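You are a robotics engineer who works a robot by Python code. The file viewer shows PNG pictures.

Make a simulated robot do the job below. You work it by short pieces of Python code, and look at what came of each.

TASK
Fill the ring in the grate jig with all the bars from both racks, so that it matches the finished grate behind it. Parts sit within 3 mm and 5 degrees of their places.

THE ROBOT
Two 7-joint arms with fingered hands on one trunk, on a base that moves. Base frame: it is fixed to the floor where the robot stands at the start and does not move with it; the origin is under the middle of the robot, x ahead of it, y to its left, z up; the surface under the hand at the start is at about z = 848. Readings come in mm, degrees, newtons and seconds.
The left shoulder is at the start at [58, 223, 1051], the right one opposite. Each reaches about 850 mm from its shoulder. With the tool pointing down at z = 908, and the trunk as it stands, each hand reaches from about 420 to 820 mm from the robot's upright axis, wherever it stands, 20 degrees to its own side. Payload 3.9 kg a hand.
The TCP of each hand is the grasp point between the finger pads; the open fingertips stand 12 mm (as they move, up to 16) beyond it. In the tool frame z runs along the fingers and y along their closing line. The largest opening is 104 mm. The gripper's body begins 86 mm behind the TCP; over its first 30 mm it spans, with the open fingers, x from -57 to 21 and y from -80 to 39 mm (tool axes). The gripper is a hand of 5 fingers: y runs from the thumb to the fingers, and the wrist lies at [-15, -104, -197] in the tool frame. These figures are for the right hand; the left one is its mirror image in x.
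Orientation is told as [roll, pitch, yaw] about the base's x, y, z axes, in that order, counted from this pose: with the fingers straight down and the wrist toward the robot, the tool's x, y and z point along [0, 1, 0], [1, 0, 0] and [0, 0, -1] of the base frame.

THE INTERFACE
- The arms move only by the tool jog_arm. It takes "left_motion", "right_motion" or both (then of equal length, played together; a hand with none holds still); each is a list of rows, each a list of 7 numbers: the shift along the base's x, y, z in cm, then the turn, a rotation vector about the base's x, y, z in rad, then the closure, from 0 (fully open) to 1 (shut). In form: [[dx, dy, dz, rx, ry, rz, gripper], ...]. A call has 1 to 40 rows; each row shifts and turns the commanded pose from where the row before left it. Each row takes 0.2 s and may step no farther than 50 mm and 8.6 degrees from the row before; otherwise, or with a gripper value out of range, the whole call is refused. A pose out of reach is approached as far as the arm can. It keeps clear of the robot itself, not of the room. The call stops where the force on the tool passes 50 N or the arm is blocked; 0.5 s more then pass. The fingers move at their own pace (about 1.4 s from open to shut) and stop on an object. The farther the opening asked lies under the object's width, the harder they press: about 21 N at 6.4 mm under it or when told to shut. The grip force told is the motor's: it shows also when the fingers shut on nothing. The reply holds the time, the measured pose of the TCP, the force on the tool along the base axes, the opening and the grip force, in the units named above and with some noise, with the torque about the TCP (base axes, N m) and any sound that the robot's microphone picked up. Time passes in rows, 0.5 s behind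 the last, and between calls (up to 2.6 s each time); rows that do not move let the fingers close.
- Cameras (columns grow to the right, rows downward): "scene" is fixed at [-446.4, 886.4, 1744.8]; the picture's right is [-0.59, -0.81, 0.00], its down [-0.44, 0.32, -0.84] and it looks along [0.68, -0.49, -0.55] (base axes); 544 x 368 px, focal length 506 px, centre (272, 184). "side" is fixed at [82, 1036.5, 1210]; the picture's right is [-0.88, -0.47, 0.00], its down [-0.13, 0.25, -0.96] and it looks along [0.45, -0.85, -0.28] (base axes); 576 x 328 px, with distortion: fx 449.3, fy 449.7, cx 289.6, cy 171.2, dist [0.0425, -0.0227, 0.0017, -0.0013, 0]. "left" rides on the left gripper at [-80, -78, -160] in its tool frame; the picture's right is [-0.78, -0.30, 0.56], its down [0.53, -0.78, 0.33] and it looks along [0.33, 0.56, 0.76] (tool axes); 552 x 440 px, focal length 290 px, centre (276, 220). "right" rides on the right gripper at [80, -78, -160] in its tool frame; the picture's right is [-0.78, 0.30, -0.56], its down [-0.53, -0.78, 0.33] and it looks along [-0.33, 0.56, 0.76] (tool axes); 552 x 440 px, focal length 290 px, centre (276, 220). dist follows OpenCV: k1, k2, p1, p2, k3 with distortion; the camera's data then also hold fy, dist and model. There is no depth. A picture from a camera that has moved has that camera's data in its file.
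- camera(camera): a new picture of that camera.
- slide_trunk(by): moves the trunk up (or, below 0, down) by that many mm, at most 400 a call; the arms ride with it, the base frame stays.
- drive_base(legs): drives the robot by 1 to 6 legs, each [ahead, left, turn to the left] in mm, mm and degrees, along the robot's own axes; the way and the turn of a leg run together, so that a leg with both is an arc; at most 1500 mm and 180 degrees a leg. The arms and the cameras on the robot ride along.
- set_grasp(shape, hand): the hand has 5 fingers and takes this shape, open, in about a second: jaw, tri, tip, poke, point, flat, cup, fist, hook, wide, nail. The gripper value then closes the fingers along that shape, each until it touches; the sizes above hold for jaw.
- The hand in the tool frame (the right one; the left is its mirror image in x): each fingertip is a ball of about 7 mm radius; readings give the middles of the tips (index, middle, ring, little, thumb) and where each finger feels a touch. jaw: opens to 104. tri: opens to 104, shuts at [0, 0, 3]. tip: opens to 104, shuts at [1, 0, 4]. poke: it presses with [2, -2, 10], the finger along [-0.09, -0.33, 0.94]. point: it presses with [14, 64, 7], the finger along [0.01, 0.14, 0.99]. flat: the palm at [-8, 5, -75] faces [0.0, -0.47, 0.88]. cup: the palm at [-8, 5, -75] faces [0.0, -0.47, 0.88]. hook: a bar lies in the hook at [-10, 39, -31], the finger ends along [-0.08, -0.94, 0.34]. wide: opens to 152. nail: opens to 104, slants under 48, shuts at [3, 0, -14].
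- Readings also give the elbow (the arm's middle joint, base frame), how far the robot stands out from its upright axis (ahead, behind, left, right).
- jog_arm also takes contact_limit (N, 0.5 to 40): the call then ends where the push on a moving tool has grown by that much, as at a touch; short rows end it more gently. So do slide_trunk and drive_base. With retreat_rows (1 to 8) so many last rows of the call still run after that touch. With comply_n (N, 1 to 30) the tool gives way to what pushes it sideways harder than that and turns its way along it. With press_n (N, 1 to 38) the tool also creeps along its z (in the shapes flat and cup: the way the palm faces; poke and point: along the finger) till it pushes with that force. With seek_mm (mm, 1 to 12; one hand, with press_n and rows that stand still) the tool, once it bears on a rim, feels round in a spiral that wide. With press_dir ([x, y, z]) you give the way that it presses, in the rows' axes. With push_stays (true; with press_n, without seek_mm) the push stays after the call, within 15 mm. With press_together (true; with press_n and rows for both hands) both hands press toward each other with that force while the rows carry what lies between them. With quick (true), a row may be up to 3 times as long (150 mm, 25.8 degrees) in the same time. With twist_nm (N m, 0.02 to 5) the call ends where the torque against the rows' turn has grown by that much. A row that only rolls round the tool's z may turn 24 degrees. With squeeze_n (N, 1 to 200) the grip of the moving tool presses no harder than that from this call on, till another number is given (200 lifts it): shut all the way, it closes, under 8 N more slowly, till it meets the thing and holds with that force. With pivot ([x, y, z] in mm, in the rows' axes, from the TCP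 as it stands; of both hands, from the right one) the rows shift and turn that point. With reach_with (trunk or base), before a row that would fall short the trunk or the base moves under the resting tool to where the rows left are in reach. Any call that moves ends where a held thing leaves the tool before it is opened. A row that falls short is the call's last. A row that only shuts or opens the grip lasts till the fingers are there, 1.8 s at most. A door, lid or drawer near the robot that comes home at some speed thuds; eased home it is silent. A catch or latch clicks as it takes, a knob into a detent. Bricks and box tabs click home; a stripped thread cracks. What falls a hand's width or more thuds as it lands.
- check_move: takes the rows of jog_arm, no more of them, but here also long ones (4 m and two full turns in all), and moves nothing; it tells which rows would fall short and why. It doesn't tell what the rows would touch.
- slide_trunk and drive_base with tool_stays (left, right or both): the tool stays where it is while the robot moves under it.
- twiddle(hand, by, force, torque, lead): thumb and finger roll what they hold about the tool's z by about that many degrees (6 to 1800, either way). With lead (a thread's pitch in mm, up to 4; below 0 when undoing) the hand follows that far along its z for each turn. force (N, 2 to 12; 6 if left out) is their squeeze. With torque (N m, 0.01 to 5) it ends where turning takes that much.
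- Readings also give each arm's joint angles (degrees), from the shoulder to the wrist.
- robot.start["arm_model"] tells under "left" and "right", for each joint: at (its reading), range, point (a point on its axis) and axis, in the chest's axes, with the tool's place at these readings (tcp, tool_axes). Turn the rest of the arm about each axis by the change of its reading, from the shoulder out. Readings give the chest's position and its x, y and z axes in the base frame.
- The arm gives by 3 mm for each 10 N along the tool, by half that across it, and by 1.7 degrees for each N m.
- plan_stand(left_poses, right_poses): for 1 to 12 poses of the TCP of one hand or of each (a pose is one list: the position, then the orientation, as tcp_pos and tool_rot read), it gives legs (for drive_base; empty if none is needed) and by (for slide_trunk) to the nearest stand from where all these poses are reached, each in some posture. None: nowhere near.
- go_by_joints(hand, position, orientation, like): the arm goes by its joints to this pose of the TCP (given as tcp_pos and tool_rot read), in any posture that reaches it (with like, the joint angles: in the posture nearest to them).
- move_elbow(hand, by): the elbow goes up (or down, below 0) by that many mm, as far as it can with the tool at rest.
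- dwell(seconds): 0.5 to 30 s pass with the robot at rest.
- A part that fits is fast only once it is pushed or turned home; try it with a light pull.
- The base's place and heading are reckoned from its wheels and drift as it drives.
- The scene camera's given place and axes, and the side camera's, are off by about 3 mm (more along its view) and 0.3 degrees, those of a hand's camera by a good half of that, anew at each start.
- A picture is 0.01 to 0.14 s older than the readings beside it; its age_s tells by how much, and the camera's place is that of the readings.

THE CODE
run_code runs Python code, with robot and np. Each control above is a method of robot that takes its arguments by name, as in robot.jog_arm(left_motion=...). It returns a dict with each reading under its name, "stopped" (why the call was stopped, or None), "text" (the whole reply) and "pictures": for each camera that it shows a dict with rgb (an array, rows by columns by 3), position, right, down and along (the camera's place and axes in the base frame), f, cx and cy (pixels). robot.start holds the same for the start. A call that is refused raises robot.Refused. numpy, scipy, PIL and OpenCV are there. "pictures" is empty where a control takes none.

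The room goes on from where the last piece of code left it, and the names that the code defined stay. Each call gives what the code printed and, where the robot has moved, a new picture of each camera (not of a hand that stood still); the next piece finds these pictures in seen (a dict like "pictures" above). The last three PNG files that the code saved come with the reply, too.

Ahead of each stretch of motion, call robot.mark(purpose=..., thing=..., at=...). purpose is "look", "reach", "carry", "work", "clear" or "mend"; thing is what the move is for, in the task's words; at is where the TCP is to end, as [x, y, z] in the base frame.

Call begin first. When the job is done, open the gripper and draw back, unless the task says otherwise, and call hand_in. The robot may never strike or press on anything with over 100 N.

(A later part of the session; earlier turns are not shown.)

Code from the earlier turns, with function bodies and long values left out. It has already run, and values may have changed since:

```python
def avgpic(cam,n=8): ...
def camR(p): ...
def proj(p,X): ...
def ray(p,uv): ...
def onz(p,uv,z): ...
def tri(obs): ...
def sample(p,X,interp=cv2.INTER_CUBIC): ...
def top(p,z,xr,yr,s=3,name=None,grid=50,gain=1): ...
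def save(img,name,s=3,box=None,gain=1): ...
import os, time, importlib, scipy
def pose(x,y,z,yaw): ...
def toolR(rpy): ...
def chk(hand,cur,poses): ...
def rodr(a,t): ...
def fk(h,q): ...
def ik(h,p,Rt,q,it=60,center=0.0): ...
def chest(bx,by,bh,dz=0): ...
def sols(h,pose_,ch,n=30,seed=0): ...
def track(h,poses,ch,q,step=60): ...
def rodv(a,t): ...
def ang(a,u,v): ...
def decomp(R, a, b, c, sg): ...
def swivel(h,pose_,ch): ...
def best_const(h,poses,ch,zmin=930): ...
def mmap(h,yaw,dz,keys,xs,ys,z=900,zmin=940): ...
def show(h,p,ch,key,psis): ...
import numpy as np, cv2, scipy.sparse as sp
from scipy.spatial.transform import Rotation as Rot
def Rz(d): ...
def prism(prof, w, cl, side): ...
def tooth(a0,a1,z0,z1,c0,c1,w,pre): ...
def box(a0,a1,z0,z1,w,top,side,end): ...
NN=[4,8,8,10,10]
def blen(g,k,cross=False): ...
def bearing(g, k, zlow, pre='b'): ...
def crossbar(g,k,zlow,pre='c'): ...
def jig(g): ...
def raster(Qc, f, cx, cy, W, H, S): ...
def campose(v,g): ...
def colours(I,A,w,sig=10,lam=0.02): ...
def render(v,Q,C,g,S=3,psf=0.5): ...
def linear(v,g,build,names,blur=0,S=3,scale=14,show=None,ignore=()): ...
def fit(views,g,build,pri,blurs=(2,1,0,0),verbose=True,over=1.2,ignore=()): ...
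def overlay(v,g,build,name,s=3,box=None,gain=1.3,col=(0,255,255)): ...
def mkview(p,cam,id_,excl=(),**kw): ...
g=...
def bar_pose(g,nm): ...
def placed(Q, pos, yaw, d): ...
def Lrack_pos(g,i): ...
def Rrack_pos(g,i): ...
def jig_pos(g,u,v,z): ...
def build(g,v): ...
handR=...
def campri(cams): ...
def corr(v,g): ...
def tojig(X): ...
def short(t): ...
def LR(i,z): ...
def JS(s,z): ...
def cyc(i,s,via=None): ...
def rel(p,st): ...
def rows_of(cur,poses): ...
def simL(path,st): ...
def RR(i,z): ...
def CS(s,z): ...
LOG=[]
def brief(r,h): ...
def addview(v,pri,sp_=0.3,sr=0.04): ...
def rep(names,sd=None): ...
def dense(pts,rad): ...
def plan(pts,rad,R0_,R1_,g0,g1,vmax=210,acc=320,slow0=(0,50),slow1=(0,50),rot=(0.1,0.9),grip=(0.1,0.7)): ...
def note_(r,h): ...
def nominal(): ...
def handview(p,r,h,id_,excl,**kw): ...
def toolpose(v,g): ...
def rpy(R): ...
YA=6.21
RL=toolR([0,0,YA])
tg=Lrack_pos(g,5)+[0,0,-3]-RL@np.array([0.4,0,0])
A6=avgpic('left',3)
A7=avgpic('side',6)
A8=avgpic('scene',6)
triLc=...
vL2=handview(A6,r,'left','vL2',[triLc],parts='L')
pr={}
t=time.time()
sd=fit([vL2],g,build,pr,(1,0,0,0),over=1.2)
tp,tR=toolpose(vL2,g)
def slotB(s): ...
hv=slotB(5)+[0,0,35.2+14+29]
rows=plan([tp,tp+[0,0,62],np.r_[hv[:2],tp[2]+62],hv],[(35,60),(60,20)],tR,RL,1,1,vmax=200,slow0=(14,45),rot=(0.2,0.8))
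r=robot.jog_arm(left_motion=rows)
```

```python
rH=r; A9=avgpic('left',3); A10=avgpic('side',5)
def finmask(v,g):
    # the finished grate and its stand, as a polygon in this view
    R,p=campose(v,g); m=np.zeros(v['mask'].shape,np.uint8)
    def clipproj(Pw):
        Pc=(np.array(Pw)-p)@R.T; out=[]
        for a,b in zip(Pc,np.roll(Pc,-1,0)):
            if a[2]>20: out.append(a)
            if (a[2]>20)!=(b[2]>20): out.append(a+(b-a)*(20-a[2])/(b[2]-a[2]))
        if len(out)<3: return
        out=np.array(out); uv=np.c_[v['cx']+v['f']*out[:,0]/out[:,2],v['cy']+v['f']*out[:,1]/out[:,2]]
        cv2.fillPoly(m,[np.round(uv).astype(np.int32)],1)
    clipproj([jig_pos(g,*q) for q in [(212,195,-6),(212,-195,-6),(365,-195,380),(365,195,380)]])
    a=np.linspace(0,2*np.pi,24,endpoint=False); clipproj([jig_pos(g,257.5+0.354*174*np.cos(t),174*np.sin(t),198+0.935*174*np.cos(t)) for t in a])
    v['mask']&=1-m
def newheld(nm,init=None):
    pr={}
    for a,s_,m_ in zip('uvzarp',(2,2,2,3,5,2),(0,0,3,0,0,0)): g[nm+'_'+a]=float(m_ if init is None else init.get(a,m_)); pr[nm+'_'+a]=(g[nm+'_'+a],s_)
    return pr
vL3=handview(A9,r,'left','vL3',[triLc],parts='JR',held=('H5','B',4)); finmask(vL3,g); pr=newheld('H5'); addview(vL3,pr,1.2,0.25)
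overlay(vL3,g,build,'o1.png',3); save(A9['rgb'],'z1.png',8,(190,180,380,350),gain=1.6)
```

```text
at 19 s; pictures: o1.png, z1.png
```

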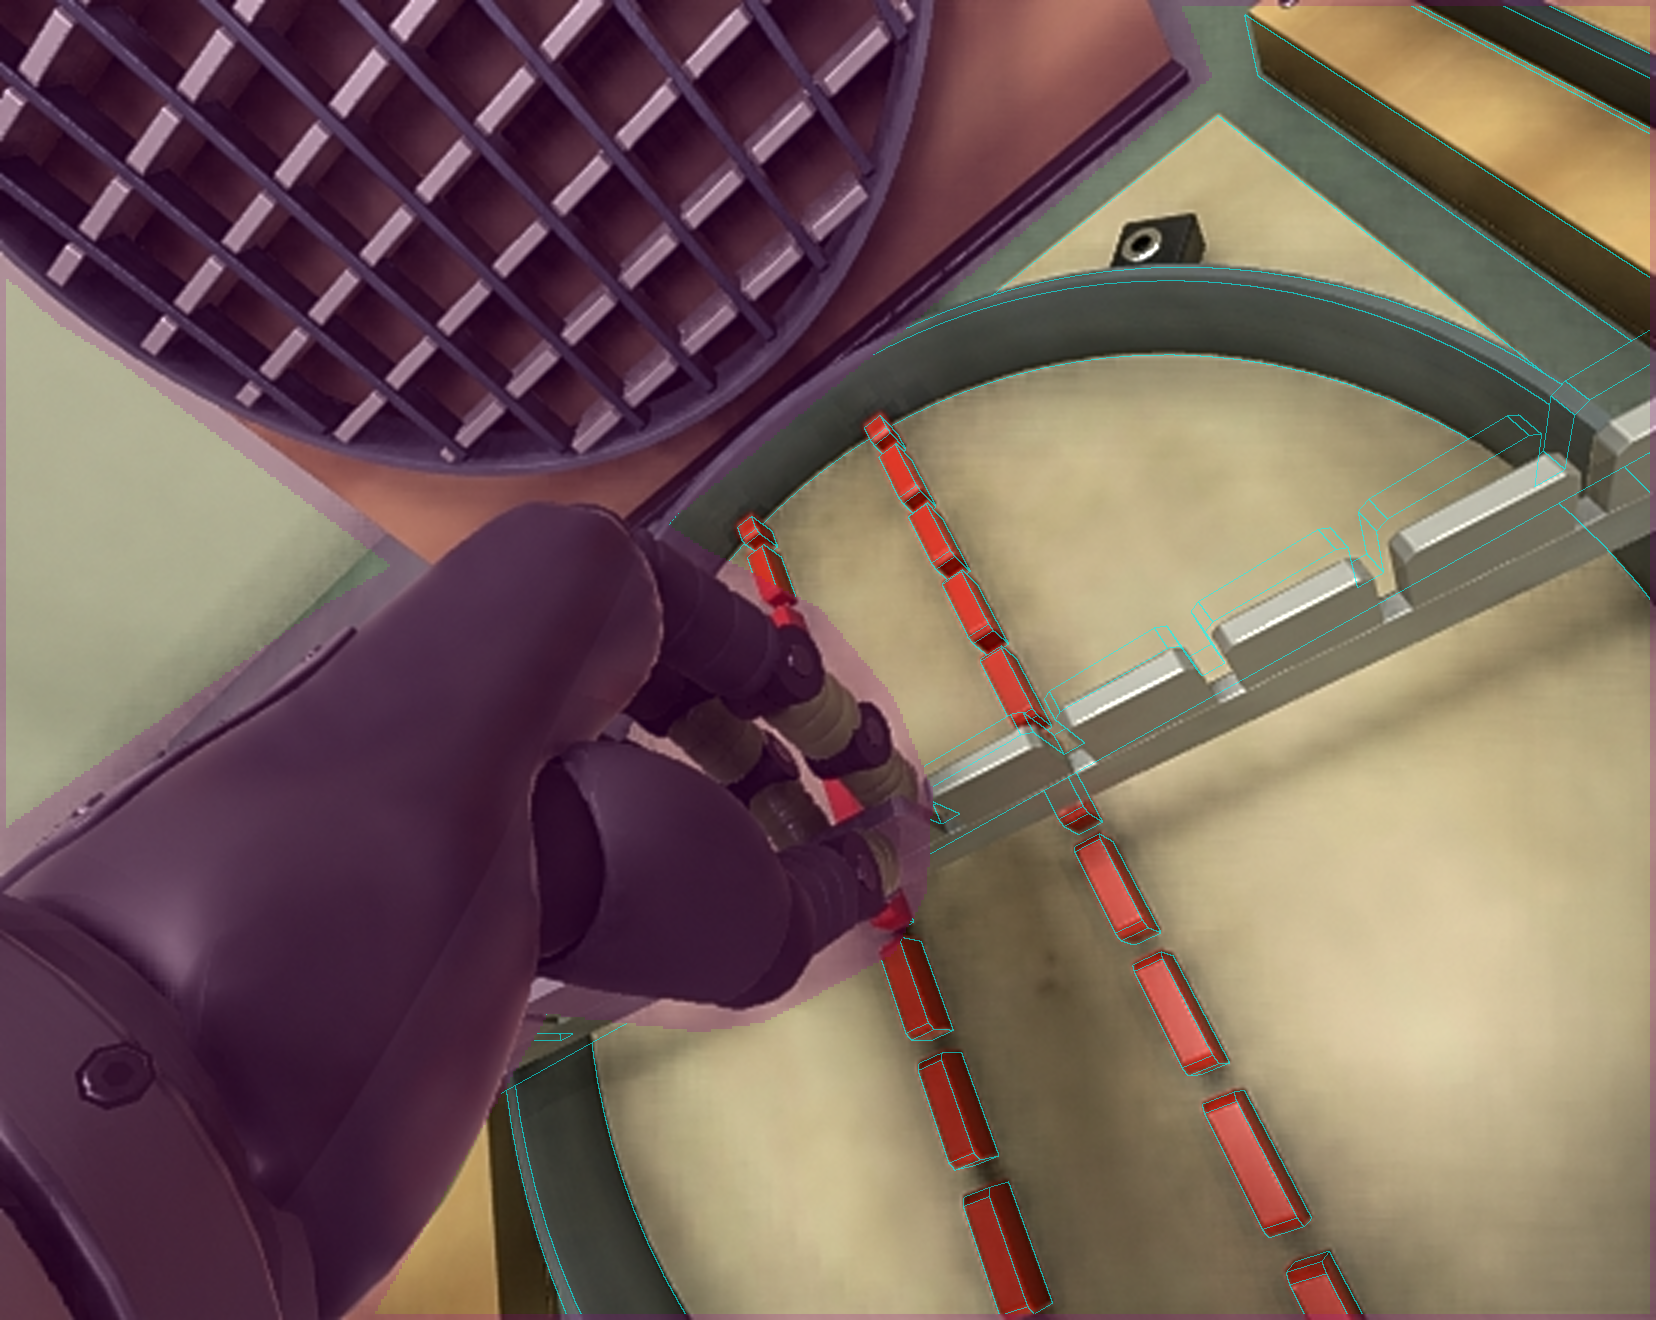

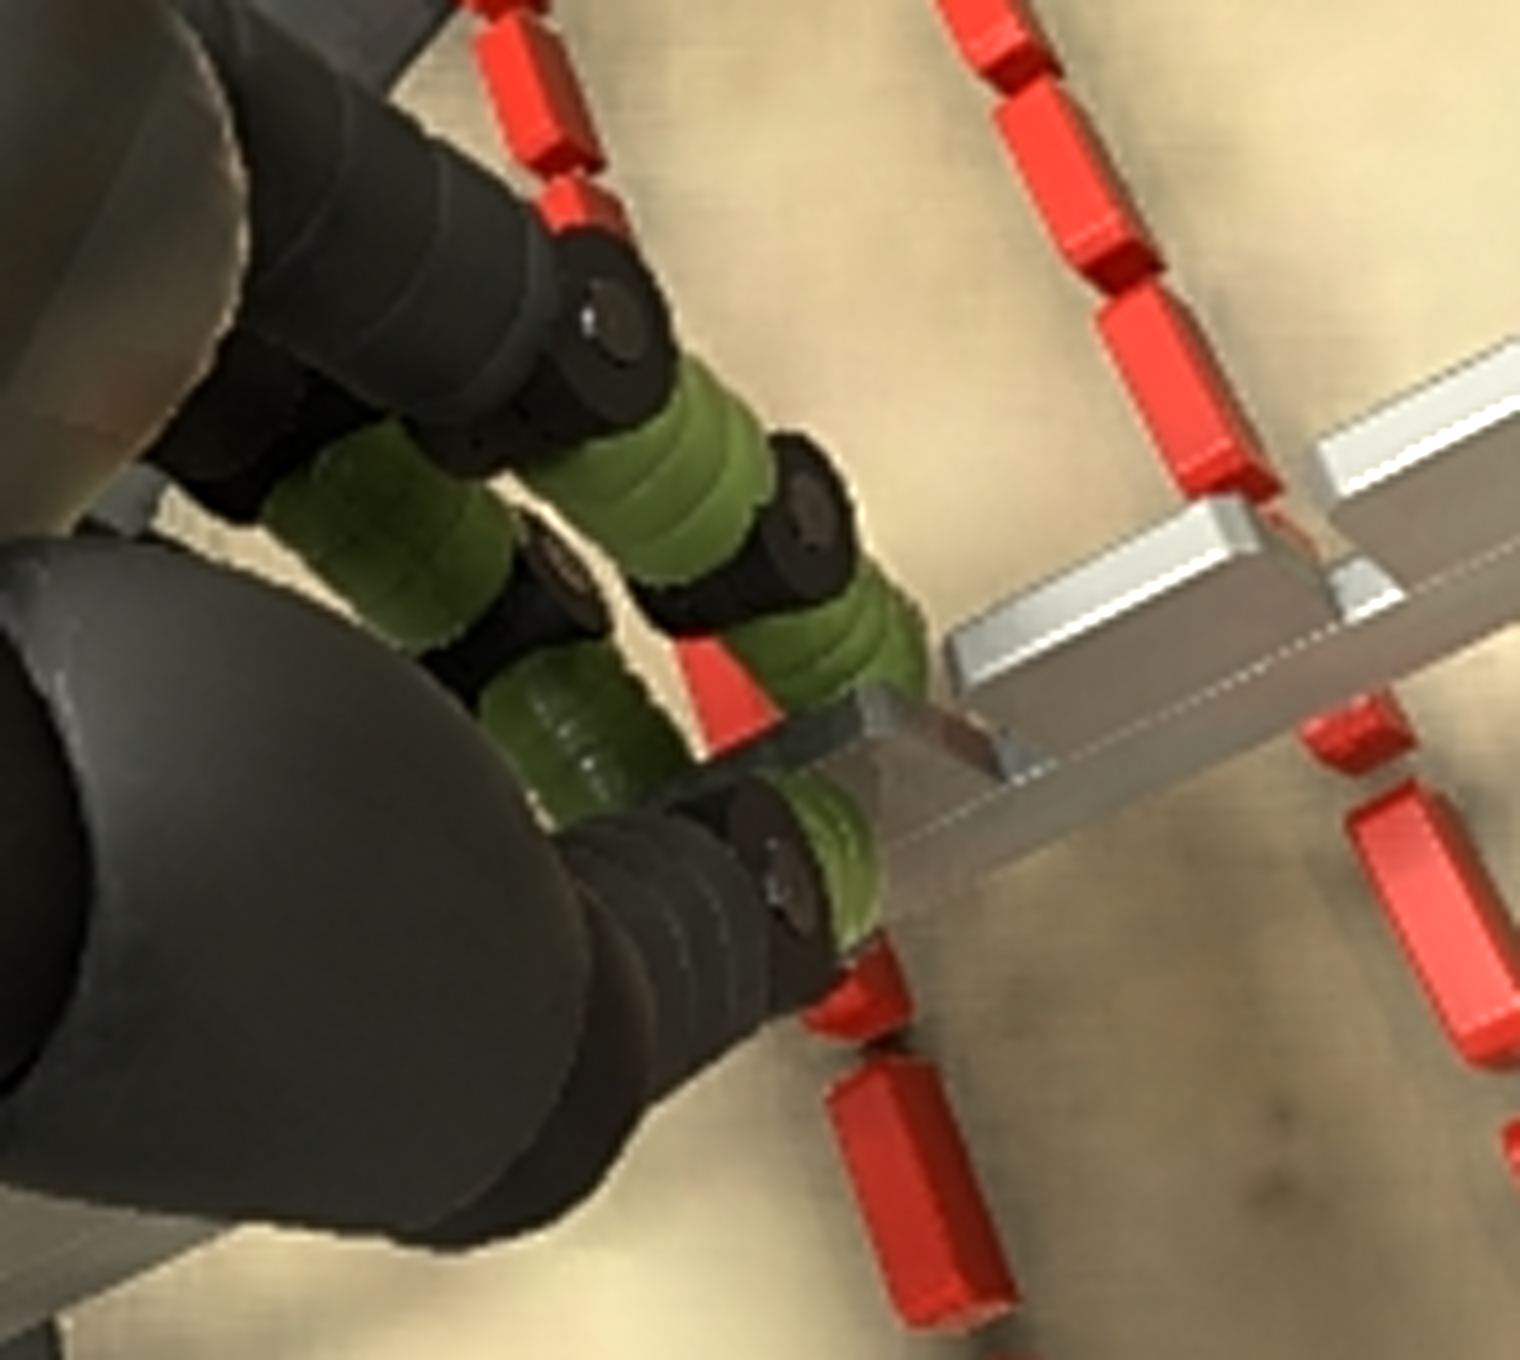

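```python
def held_edges(v,g):
    nm,kind,k=v['held']; L=blen(g,k,kind=='C'); t=(g['bt'] if kind=='B' else g['ct'])/2; hh=g['bh'] if kind=='B' else g['ch']; E=[]
    # bar frame: x along, y=+t is the thumb side, top at z=0
    if kind=='B':
        n=NN[k]; cs=(np.arange(n)-(n-1)/2)*32; e=[-L/2]+[x for c in cs for x in (c-2.5,c+2.5)]+[L/2]
        for i in range(n+1):
            a,b=e[2*i],e[2*i+1]; a2,b2=a+(2 if i>0 else 0),b-(2 if i<n else 0)
            for y in (t,-t): E.append(((a2,y,0),(b2,y,0),1))
            for x in (a2,b2): E.append(((x,-t,0),(x,t,0),2))
            for x in (a,b): E.append(((x,t,-2),(x,t,-g['nd']),1))
    else:
        for y in (t,-t): E.append(((-L/2,y,0),(L/2,y,0),1))
        for x in (-L/2,L/2): E.append(((x,-t,0),(x,t,0),3)); E.append(((x,t,0),(x,t,-hh),3))
    E.append(((-L/2,t,-hh),(L/2,t,-hh),1)); Pn=[];D=[];Wt=[]
    for a,b,w in E:
        a,b=np.array(a,float),np.array(b,float); l=np.linalg.norm(b-a); m=max(2,int(l/3))
        for s in (np.arange(m)+0.5)/m: Pn.append(a+(b-a)*s); D.append((b-a)/l); Wt.append(w*l/m)
    return np.array(Pn),np.array(D),np.array(Wt)
def coarse(v,g,sds=(1.5,1.5,1.5,4,4,2),seed=0,N=2500):
    nm=v['held'][0]; Pn,D,Wt=held_edges(v,g); R,p=campose(v,g); tp_,tR_=toolpose(v,g); M=R@tR_@np.diag([1,-1,-1.]); o=R@(tp_-p)
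    mu0=bar_pose(g,nm); sds=np.array(sds,float); rng=np.random.default_rng(seed); H,W=v['mask'].shape
    def grads(s):
        I=cv2.GaussianBlur(np.log(v['I']+25),(0,0),s); return cv2.Sobel(I,cv2.CV_32F,1,0)/8*s,cv2.Sobel(I,cv2.CV_32F,0,1)/8*s
    def score(X,G):
        Rm=Rot.from_euler('ZYX',X[:,[3,5,4]],degrees=True).as_matrix(); T=np.c_[X[:,1],-X[:,0],X[:,2]]
        Pc=(np.einsum('nij,pj->npi',Rm,Pn)+T[:,None])@M.T+o; Dc=np.einsum('nij,pj->npi',Rm,D)@M.T
        x,y=Pc[...,0]/Pc[...,2],Pc[...,1]/Pc[...,2]; u=(v['cx']+v['f']*x-0.5).astype(np.float32); w=(v['cy']+v['f']*y-0.5).astype(np.float32)
        tx,ty=Dc[...,0]-x*Dc[...,2],Dc[...,1]-y*Dc[...,2]; n=np.hypot(tx,ty)[...,None]; tx,ty=tx[...,None]/n,ty[...,None]/n
        gx,gy=[cv2.remap(a,u,w,cv2.INTER_LINEAR) for a in G]; m=cv2.remap(v['mask'].astype(np.float32),u,w,cv2.INTER_NEAREST)
        gn=np.sqrt(((gx*ty-gy*tx)**2).mean(-1)); gt=np.sqrt(((gx*tx+gy*ty)**2).mean(-1)); sc=np.sqrt(np.maximum(gn-gt,0))
        return (sc*m*Wt).sum(1)/((m*Wt).sum(1)+20)-0.0015*(((X-mu0)/sds)**2).sum(1)
    X=mu0+rng.normal(size=(N*2,6))*sds
    for s,sp_ in [(2.0,0.3),(1.5,0.2),(1.2,0.12),(1.0,0.08),(0.8,0.04),(0.8,0.02)]:
        G=grads(s); sc=score(X,G); b=X[np.argsort(-sc)[:40]]; best=(b[0],sc.max())
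        X=np.r_[b,b[rng.integers(0,40,N)]+rng.normal(size=(N,6))*sds*sp_+(b[rng.integers(0,40,N)]-b[rng.integers(0,40,N)])*0.5]
    for a,x in zip('uvzarp',best[0]): g[nm+'_'+a]=float(x)
    return np.round(best[0],2),round(float(best[1]),3)
g['_clamps']=[45,135,225,315]
t=time.time(); pv={k:x for k,x in pr.items() if k.startswith('vL3')}; hd=vL3.pop('held'); fit([vL3],g,build,pv,(1,0),over=1.2); vL3['held']=hd
print(coarse(vL3,g),time.time()-t)
for a in 'uvzarp': pr['H5_'+a]=(g['H5_'+a],3)
pr['bh']=(32,4)
sd=fit([vL3],g,build,pr,(1,0.5,0,0,0),over=1.2); rep(pr,sd); print(time.time()-t); overlay(vL3,g,build,'o1.png',3)
```

```text
1 [9.4] max step 0.74 vL3.0
0 [6.4] max step 0.16 vL3.2
(array([-1.06, -0.55,  2.79, -2.84,  5.17, -1.11]), 0.258) 14.035315036773682
1 [7.7] max step 1.57 H5_z
0.5 [7.3] max step 0.20 bh
0 [6.0] max step 0.51 bh
0 [5.9] max step 0.16 bh
0 [5.9] max step 0.16 bh
H5_u -0.92±0.15, H5_v -0.11±0.08, H5_z 1.55±0.29, H5_a -3.03±0.06, H5_r 4.37±0.48, H5_p -0.50±0.14, vL3.0 -0.29±0.17, vL3.1 0.20±0.16, vL3.2 0.25±0.07, vL3.3 0.12±0.03, vL3.4 -0.05±0.03, vL3.5 0.04±0.02, bh 33.67±0.62
25.645298957824707
at 19 s; pictures: o1.png
```

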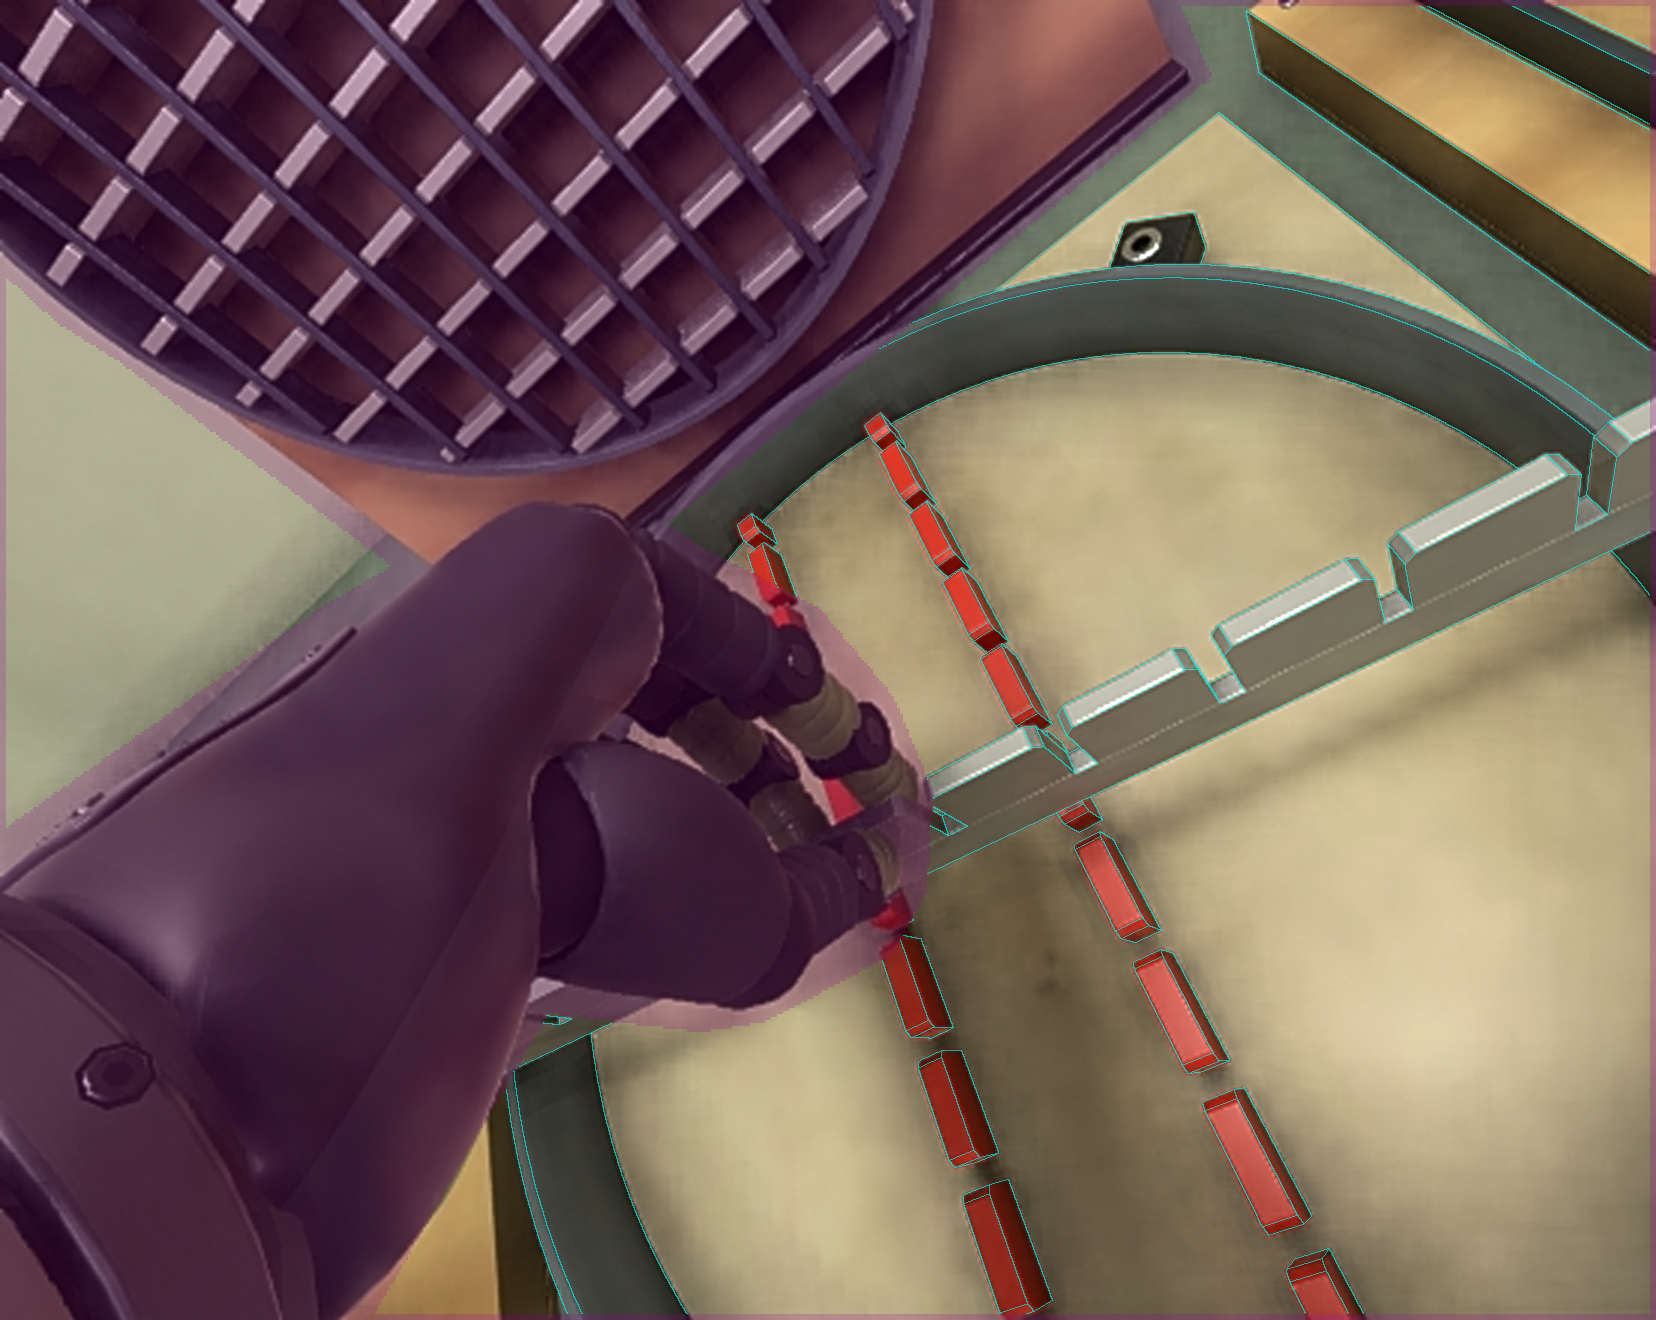

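```python
_build0=build
def slot_frame(g,kind,s):
    if kind=='B': return jig_pos(g,(4.5-s)*32,0,g['bh']),g['ja']+90
    return jig_pos(g,0,(4.5-s)*32,g['bh']-g['nd']+g['ch']),g['ja']
def build(g,v):
    Q,C=_build0(g,v)
    if v.get('free'):
        nm,kind,s=v['free']; k=min(s,9-s); q,c=bearing(g,k,-g['bh'],'h') if kind=='B' else crossbar(g,k,-g['ch'],'h')
        pos,yaw=slot_frame(g,kind,s); Q=np.concatenate([Q,placed(q,pos,yaw,bar_pose(g,nm))]); C=np.concatenate([C,c])
    return Q,C
def frame_of(pos,yaw,d):
    return pos+Rz(yaw)@np.array([d[1],-d[0],d[2]]),Rz(yaw)@Rot.from_euler('ZYX',[d[3],d[5],d[4]],degrees=True).as_matrix()
def params_of(pos,yaw,p,R):
    t=Rz(yaw).T@(p-pos); R=Rz(yaw).T@R
    if R[0,0]<0: R=R@np.diag([-1,-1,1.])
    e=Rot.from_matrix(R).as_euler('ZYX',degrees=True); return np.array([-t[1],t[0],t[2],e[0],e[2],e[1]])
def held2free(v,g,nm,kind,s):
    tp_,tR_=toolpose(v,g); p,R=frame_of(np.zeros(3),0,bar_pose(g,v['held'][0])); F=tR_@np.diag([1,-1,-1.])
    d=params_of(*slot_frame(g,kind,s),tp_+F@p,F@R)
    for a,x in zip('uvzarp',d): g[nm+'_'+a]=float(x)
    v['held0']=v.pop('held'); v['free']=(nm,kind,s)
def robotmask(v,r,g,hands=('left','right'),odo=None):
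    R,p=campose(v,g); caps=[]; c=np.array(r['chest position']); CR=np.array(r['chest axes']).T
    for h in hands:
        pts=fk(h,r[h+'_joint angles'])[2]@CR.T+c; tp_=np.array(r[h+'_tcp_pos']); Rt=toolR(r[h+'_tool_rot']); sx=1 if h=='right' else -1
        T=lambda q: tp_+Rt@(np.array(q,float)*[sx,1,1])
        caps+=[(pts[1],pts[3],75),(pts[3],pts[5],62),(pts[5],T([-15,-55,-135]),48),(T([-15,-55,-135]),T([-17,15,-80]),45),(T([0,-45,-110]),T([0,-40,-50]),22),(T([80,-78,-160]),T([20,-80,-170]),38)]
        tips=np.array(r[h+'_fingertips'])*[sx,1,1]
        caps+=[(T([0,-40,-50]),T(tips[4]),13)]
        for k in range(4):
            mid=[tips[k][0],max(tips[k][1],10)+22,-28]; caps+=[(T([tips[k][0],25,-80]),T(mid),14),(T(mid),T(tips[k]),12)]
    for yy in (-80,80):
        for xx in (-110,10): caps.append((c+CR@[xx,yy,20],c+CR@[xx,yy,-170],115))
    caps+=[(c+CR@[-30,0,100],c+CR@[-30,0,380],60),(c+CR@[-30,0,380],c+CR@[130,0,330],70)]
    m=np.zeros(v['mask'].shape,np.uint8)
    for a,b,rad in caps:
        if odo: a,b=odo(a),odo(b)
        for t in np.linspace(0,1,12):
            X=R@(a+(b-a)*t-p)
            if X[2]>rad+10:
                uv=np.array([v['cx'],v['cy']])+v['f']*X[:2]/X[2]; cv2.circle(m,(int(uv[0]),int(uv[1])),int(v['f']*rad/X[2]*np.linalg.norm(X)/X[2])+1,1,-1)
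    v['mask']&=1-m
A11=avgpic('right',4)
held2free(vL3,g,'F5','B',5)
vR3=handview(A11,r,'right','vR3',[handR],free=('F5','B',5),Lout=[5]); finmask(vR3,g); robotmask(vR3,r,g,['left'])
vD3=mkview(A10,'side','vD3',free=('F5','B',5),Lout=[5],parts='JL'); finmask(vD3,g); robotmask(vD3,r,g)
pr={}; addview(vL3,pr,1.2,0.25); addview(vR3,pr,1.2,0.25)
for a in 'uvzarp': pr['F5_'+a]=(g['F5_'+a],3)
pr['bh']=(34,2); pr['nd']=(20,1); pr['rh']=(35,1); pr['th']=(13.5,1)
sd=fit([vL3,vR3,vD3],g,build,pr,(1,0.5,0,0,0),over=1.2); rep(pr,sd)
overlay(vR3,g,build,'o1.png',7,(190,20,420,260),gain=1.6); overlay(vD3,g,build,'o2.png',9,(230,120,400,230),gain=1.8)
```

```text
1 [7.8, 8.8, 8.3] max step 1.06 F5_z
0.5 [7.2, 7.6, 7.6] max step 0.89 bh
0 [5.9, 6.4, 6.6] max step 0.25 vR3.1
0 [5.9, 6.3, 6.6] max step 0.09 bh
0 [5.9, 6.3, 6.6] max step 0.03 vL3.0
vL3.0 -0.44±0.17, vL3.1 -0.22±0.16, vL3.2 0.10±0.07, vL3.3 0.19±0.03, vL3.4 -0.07±0.03, vL3.5 0.02±0.02, vR3.0 -1.06±0.24, vR3.1 -0.55±0.16, vR3.2 0.28±0.11, vR3.3 0.00±0.02, vR3.4 -0.14±0.03, vR3.5 -0.01±0.02, F5_u 0.91±0.14, F5_v -1.78±0.08, F5_z 46.75±0.50, F5_a -3.02±0.06, F5_r 3.56±0.42, F5_p -0.56±0.11, bh 34.26±0.55, nd 19.73±0.25, rh 35.72±0.08, th 13.56±0.10
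at 19 s; pictures: o1.png, o2.png
```

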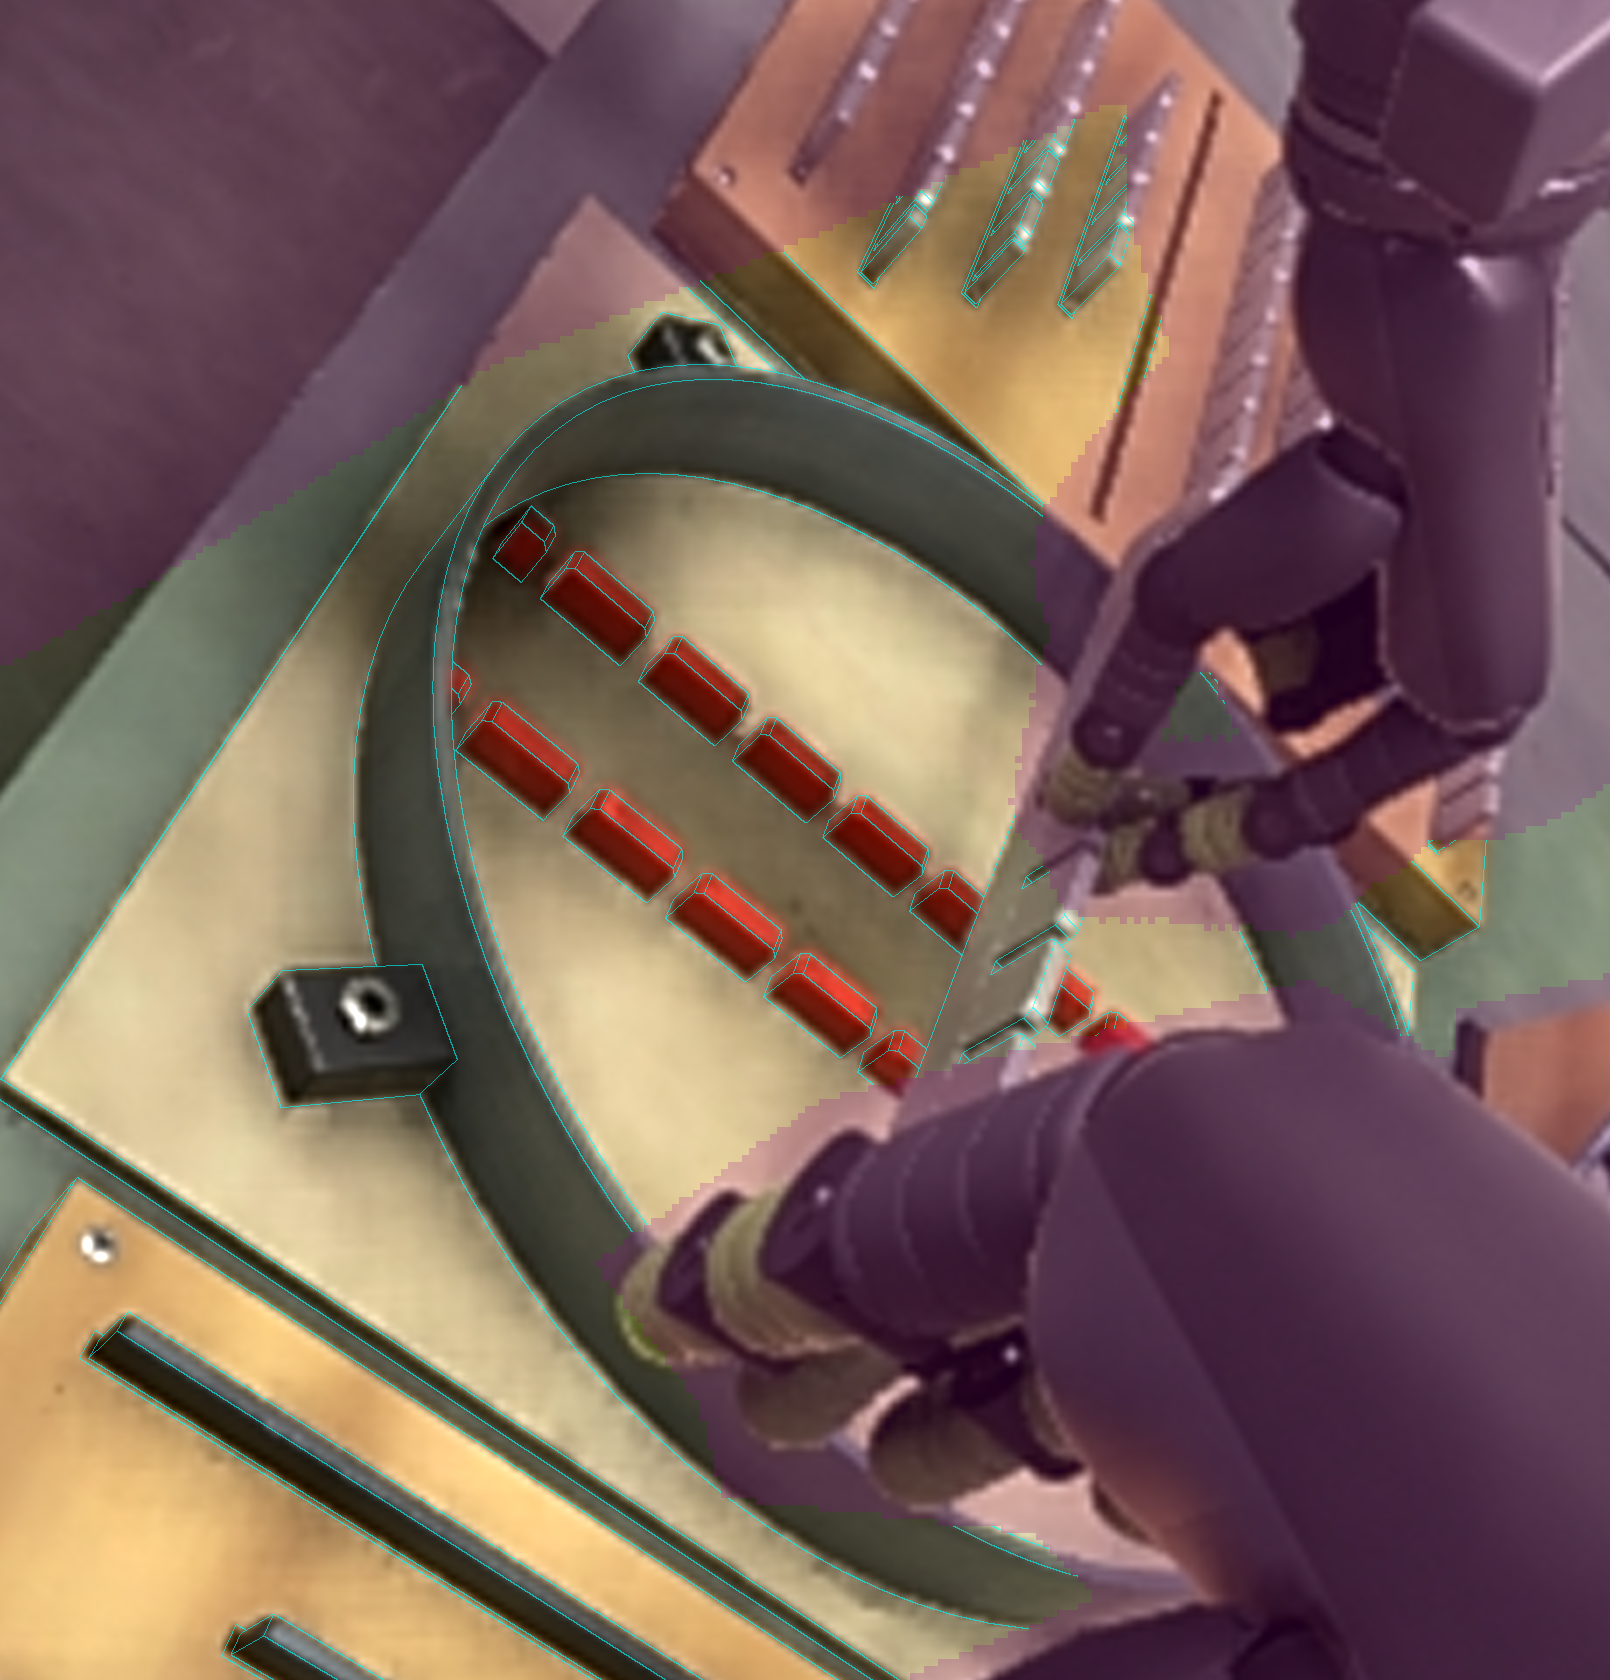

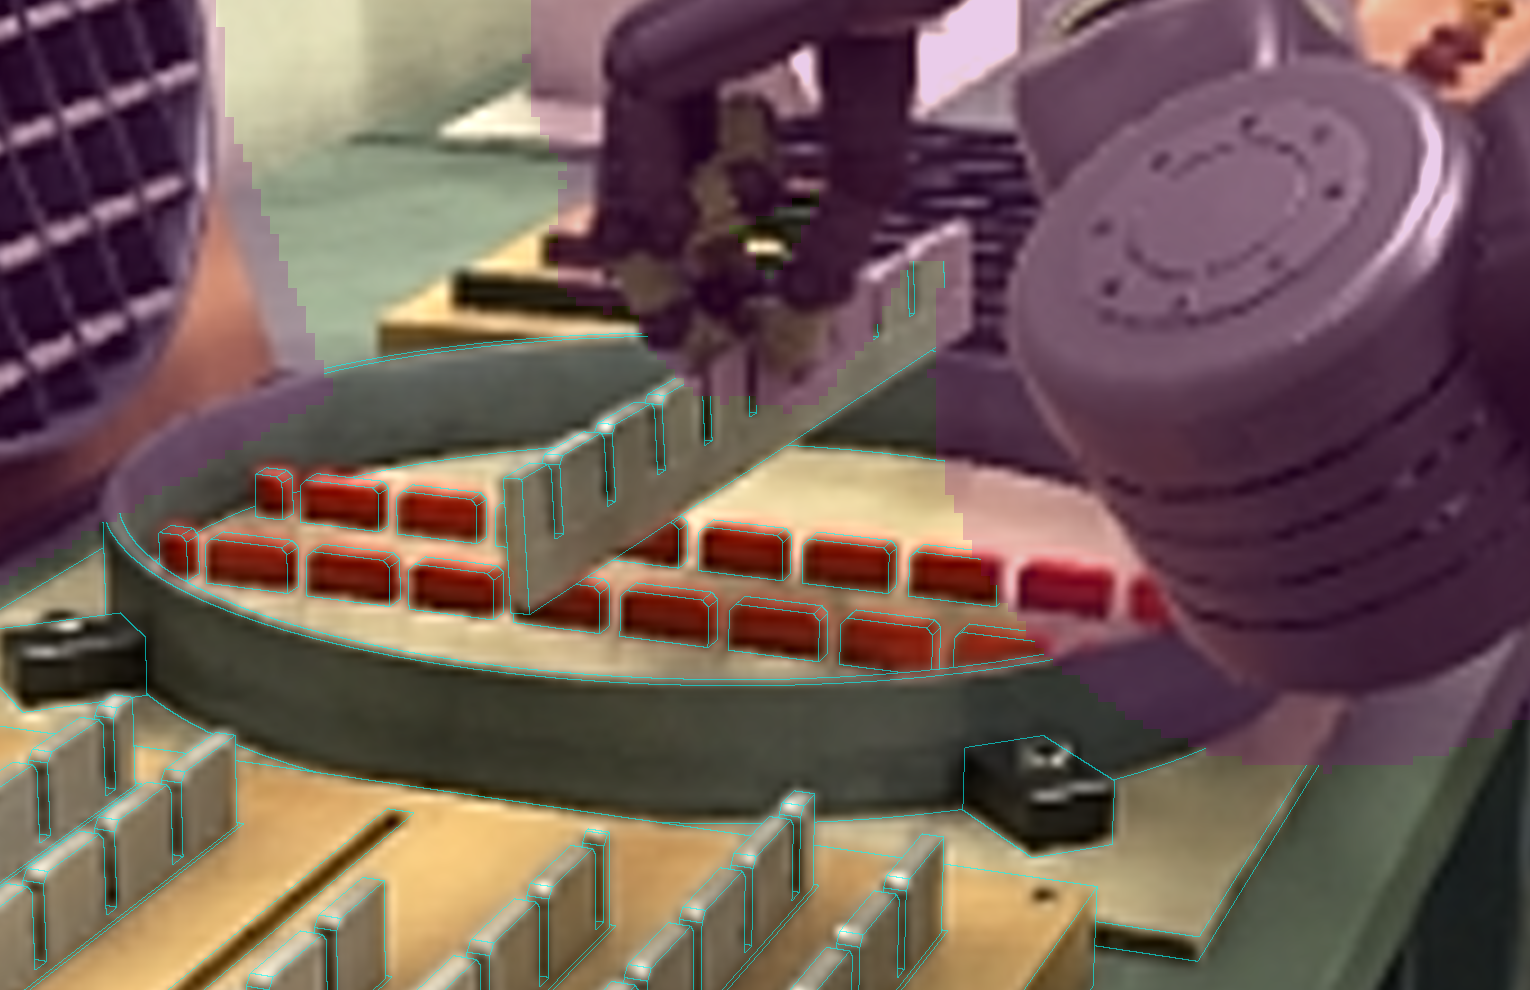

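```python
g.update(bh=34.3,nd=19.8)
def tool_for(v,g,d):
    # tool pose that puts the carried bar at slot offsets d
    nm,kind,s=v['free']; pos,yaw=slot_frame(g,kind,s); p0,Ra=frame_of(pos,yaw,bar_pose(g,nm)); p1,Rb=frame_of(pos,yaw,np.array(d,float))
    tp_,tR_=toolpose(v,g); M=Rb@Ra.T; return p1+M@(tp_-p0),M@tR_
tp,tR=toolpose(vL3,g); t1,R1=tool_for(vL3,g,[0,0,40,0,0,0]); print(tp,rpy(tR),t1,rpy(R1))
rv=Rot.from_matrix(R1@tR.T).as_rotvec(); rows=[[float(x) for x in np.r_[(t1-tp)/10*w,rv*w,1]] for w in (0.25,0.45,0.3)]
r=robot.jog_arm(left_motion=rows); LOG.append(r); print(brief(r,'left'),r['left_fingertips']); note_(r,'left')
def hover_fit(r,h,kind,s,mask,Bin=(),Cin=(),init=None,d0=None,side=True,Lout=(),Rout=(),tag=None,blurs=(1,0.5,0,0),extra=None,sds=(1.5,1.5,1.5,4,4,2)):
    tag=tag or 'v%d'%len(LOG); nm='F%s%d'%(kind,s); k=min(s,9-s); kw=dict(Bin=list(Bin),Cin=list(Cin),Lout=list(Lout),Rout=list(Rout))
    v=handview(avgpic(h,3),r,h,tag,[mask],parts='JR' if h=='left' else 'JL',**kw,**(extra or {})); finmask(v,g); robotmask(v,r,g,['right' if h=='left' else 'left']); pr={}; addview(v,pr,1.2,0.25)
    if d0 is None:
        fit([v],g,build,pr,(1,0),over=1.2,verbose=False); v['held']=('H',kind,k); newheld('H',init); print('coarse',coarse(v,g,sds)); held2free(v,g,nm,kind,s)
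    else:
        v['free']=(nm,kind,s)
        for a,x in zip('uvzarp',d0): g[nm+'_'+a]=float(x)
    V=[v]
    if side:
        w=mkview(avgpic('side',4),'side',tag+'s',free=(nm,kind,s),parts='JL',**kw); finmask(w,g); robotmask(w,r,g); V.append(w)
    for a in 'uvzarp': pr[nm+'_'+a]=(g[nm+'_'+a],3)
    sd=fit(V,g,build,pr,blurs,over=1.2); rep([n for n in pr if n.startswith(nm)],sd); rep([n for n in pr if n.startswith(tag)])
    tp_,tR_=toolpose(v,g); p,R=frame_of(*slot_frame(g,kind,s),bar_pose(g,nm)); F=tR_@np.diag([1,-1,-1.])
    v['inhand']=params_of(np.zeros(3),0,F.T@(p-tp_),F.T@R); print('tool',np.round(tp_,1),np.round(rpy(tR_),2),'in hand',np.round(v['inhand'],2))
    return V
V=hover_fit(r,'left','B',5,triLc,d0=[0,0,40,0,0,0],Lout=[5],blurs=(2,1,0.5,0,0)); overlay(V[0],g,build,'o1.png',2)
```

```text
[541.07321408  49.96294198 926.81938226] [-0.05112567 -0.24409527  6.31938612] [540.06866327  51.65425077 920.10257046] [-0.8009863  -3.77216303  9.34958524]
left t=19.5 stop=None pos=[540.0, 50.8, 919.9] rot=[-0.8, -3.7, 9.1] F=[-0.1, -0.2, -4.4] T=[0.0, -0.01, 0.0] gap=0.0 grip=21.0 q=[60, 17, -58, 101, 21, -100, 66] [[-6.2, 6.0, 4.9], [6.6, 5.7, 3.1], [25.0, -5.2, -64.5], [36.7, -5.5, -70.0], [-1.0, -8.1, 3.2]]
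2 [11.1, 9.7] max step 1.92 FB5_r
1 [9.1, 8.5] max step 1.32 FB5_r
0.5 [7.8, 7.8] max step 1.03 FB5_r
0 [6.2, 6.7] max step 0.44 FB5_r
0 [6.2, 6.7] max step 0.43 FB5_r
FB5_u 0.15±0.33, FB5_v -1.47±0.24, FB5_z 38.66±0.58, FB5_a 0.32±0.16, FB5_r -5.13±0.40, FB5_p -1.03±0.34
v8.0 -0.75, v8.1 -1.20, v8.2 0.19, v8.3 0.21, v8.4 -0.07, v8.5 0.09
tool [539.7  51.1 920.1] [-0.94 -3.47  9.35] in hand [-0.23 -1.54  0.68 -2.85 -1.62 -1.8 ]
at 20 s; pictures: scene, left, side, o1.png
```

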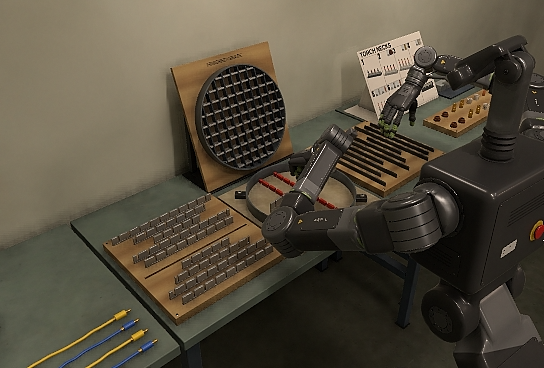

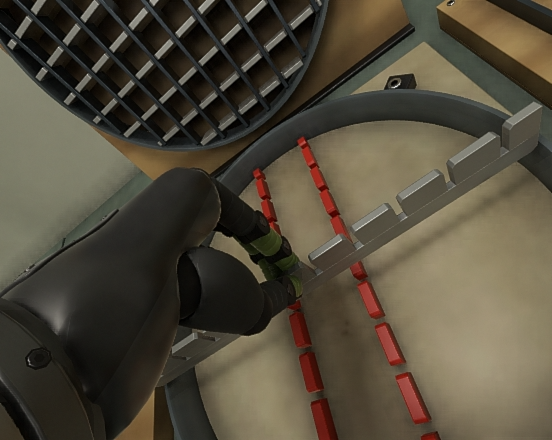

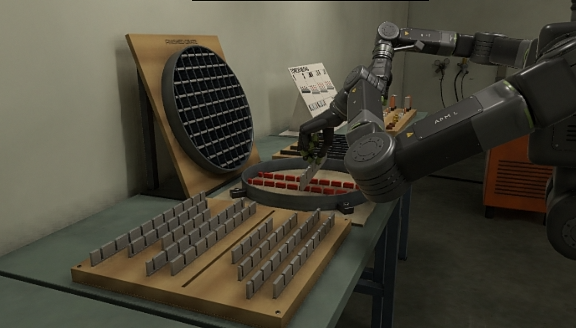

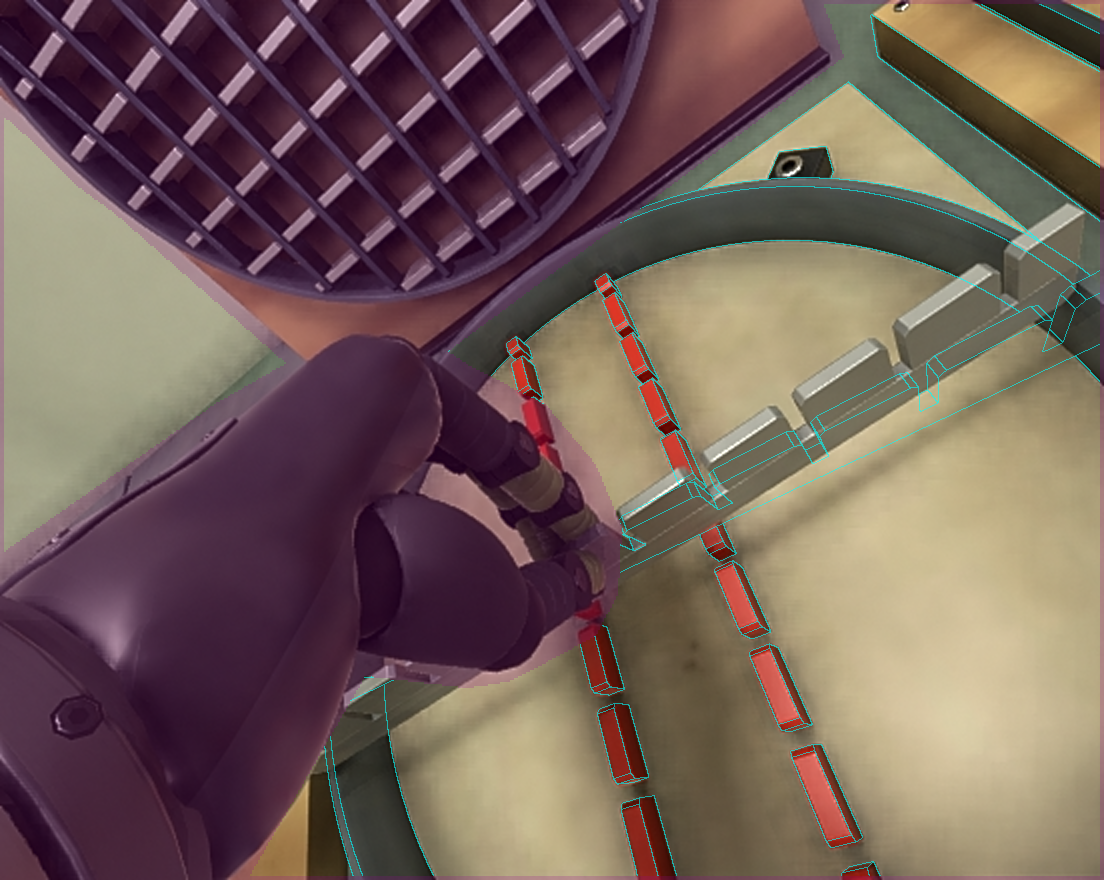

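```python
print(r['text'][:700])
V=hover_fit(r,'left','B',5,triLc,Lout=[5],init=dict(z=1.5),sds=(1.5,1.5,1.5,5,4,2.5)); overlay(V[0],g,build,'o1.png',2); save(V[0]['I'],'z1.png',8,(190,180,380,350),gain=1.6)
I_prev=V[0]['I']
for k in range(3):
    r=robot.dwell(seconds=0.5); LOG.append(r); print(brief(r,'left'),r['left_fingertips'],r.get('left_touch')); p=note_(r,'left')
    print(np.abs(p['rgb'].astype(float)-I_prev).mean())
```

```text
time: 19.5
left_tcp_pos: [540.0, 50.8, 919.9]
left_tool_rot: [-0.8, -3.7, 9.1]
left_contact_force: [-0.1, -0.2, -4.4]
left_torque: [0.0, -0.01, 0.0]
left_finger_gap: 0.0
left_grip_force: 21.0
left_shape: tri
left_fingertips: [[-6.2, 6.0, 4.9], [6.6, 5.7, 3.1], [25.0, -5.2, -64.5], [36.7, -5.5, -70.0], [-1.0, -8.1, 3.2]]
left_touch: [[-6.0, 3.2, 3.2], [6.6, 1.9, 2.4], -, -, [-0.5, -3.1, 3.6]]
left_joint angles: [60.5, 17.4, -57.6, 100.7, 20.9, -99.5, 65.5]
left_elbow: [299.1, 307.0, 998.2]
right_tcp_pos: [480.8, -290.5, 1018.1]
right_tool_rot: [0.1, 0.0, 96.1]
right_contact_force: [0.0, 0.9, -0.2]
right_torque: [-0.01, 0.04, 0.02]
right_finger_gap: 103.7
right_grip_force: 0.1
right_shape: jaw
coarse (array([-0.14, -1.81,  1.48,  4.54,  5.7 , -2.35]), 0.26)
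1 [7.2, 8.3] max step 0.32 FB5_z
0.5 [7.0, 7.6] max step 0.42 FB5_r
0 [5.8, 6.6] max step 0.08 FB5_r
0 [5.8, 6.6] max step 0.05 v8.0
FB5_u 0.29±0.12, FB5_v -1.84±0.08, FB5_z 39.80±0.18, FB5_a 7.75±0.05, FB5_r 2.51±0.12, FB5_p -1.23±0.08
v8.0 -0.76, v8.1 -1.32, v8.2 0.20, v8.3 0.23, v8.4 -0.07, v8.5 0.09
tool [539.8  51.1 920.2] [-0.93 -3.45  9.36] in hand [-0.09 -1.92  1.78  4.55  5.87 -2.43]
left t=20.0 stop=None pos=[540.2, 50.9, 920.0] rot=[-0.8, -3.7, 9.1] F=[1.0, 0.3, -3.8] T=[0.0, 0.02, 0.04] gap=0.0 grip=20.8 q=[60, 17, -58, 101, 21, -100, 65] [[-6.3, 6.4, 4.1], [6.2, 4.6, 1.7], [25.0, -5.2, -64.5], [36.7, -5.5, -70.0], [-1.0, -8.1, 3.2]] [[-6.9, 1.8, 3.6], [5.7, 0.7, 2.2], None, None, [-1.9, -3.1, 3.0]]
2.531126943714614
left t=20.5 stop=None pos=[540.2, 50.8, 920.1] rot=[-0.8, -3.7, 9.1] F=[-0.3, -0.4, -3.7] T=[-0.02, 0.0, 0.01] gap=0.0 grip=21.1 q=[60, 17, -58, 101, 21, -100, 65] [[-6.3, 6.4, 4.1], [5.2, 5.2, 2.6], [25.0, -5.2, -64.5], [36.7, -5.5, -70.0], [-1.0, -8.1, 3.2]] [[-6.6, 2.1, 5.0], [6.0, 2.0, 1.5], None, None, [-0.4, -3.9, 3.0]]
7.764804750376005
left t=21.0 stop=None pos=[540.2, 50.8, 920.0] rot=[-0.8, -3.7, 9.1] F=[-1.3, -0.4, -3.7] T=[-0.01, -0.02, 0.0] gap=0.0 grip=21.2 q=[60, 17, -58, 101, 21, -100, 65] [[-6.3, 6.4, 4.1], [5.2, 5.2, 2.6], [25.0, -5.2, -64.5], [36.7, -5.5, -70.0], [-1.0, -8.1, 3.2]] [[-5.9, 1.6, 3.4], [5.8, 1.4, 1.0], None, None, [-1.3, -3.9, 3.3]]
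3.14928634551701
at 21 s; pictures: scene, side, o1.png, z1.png
```

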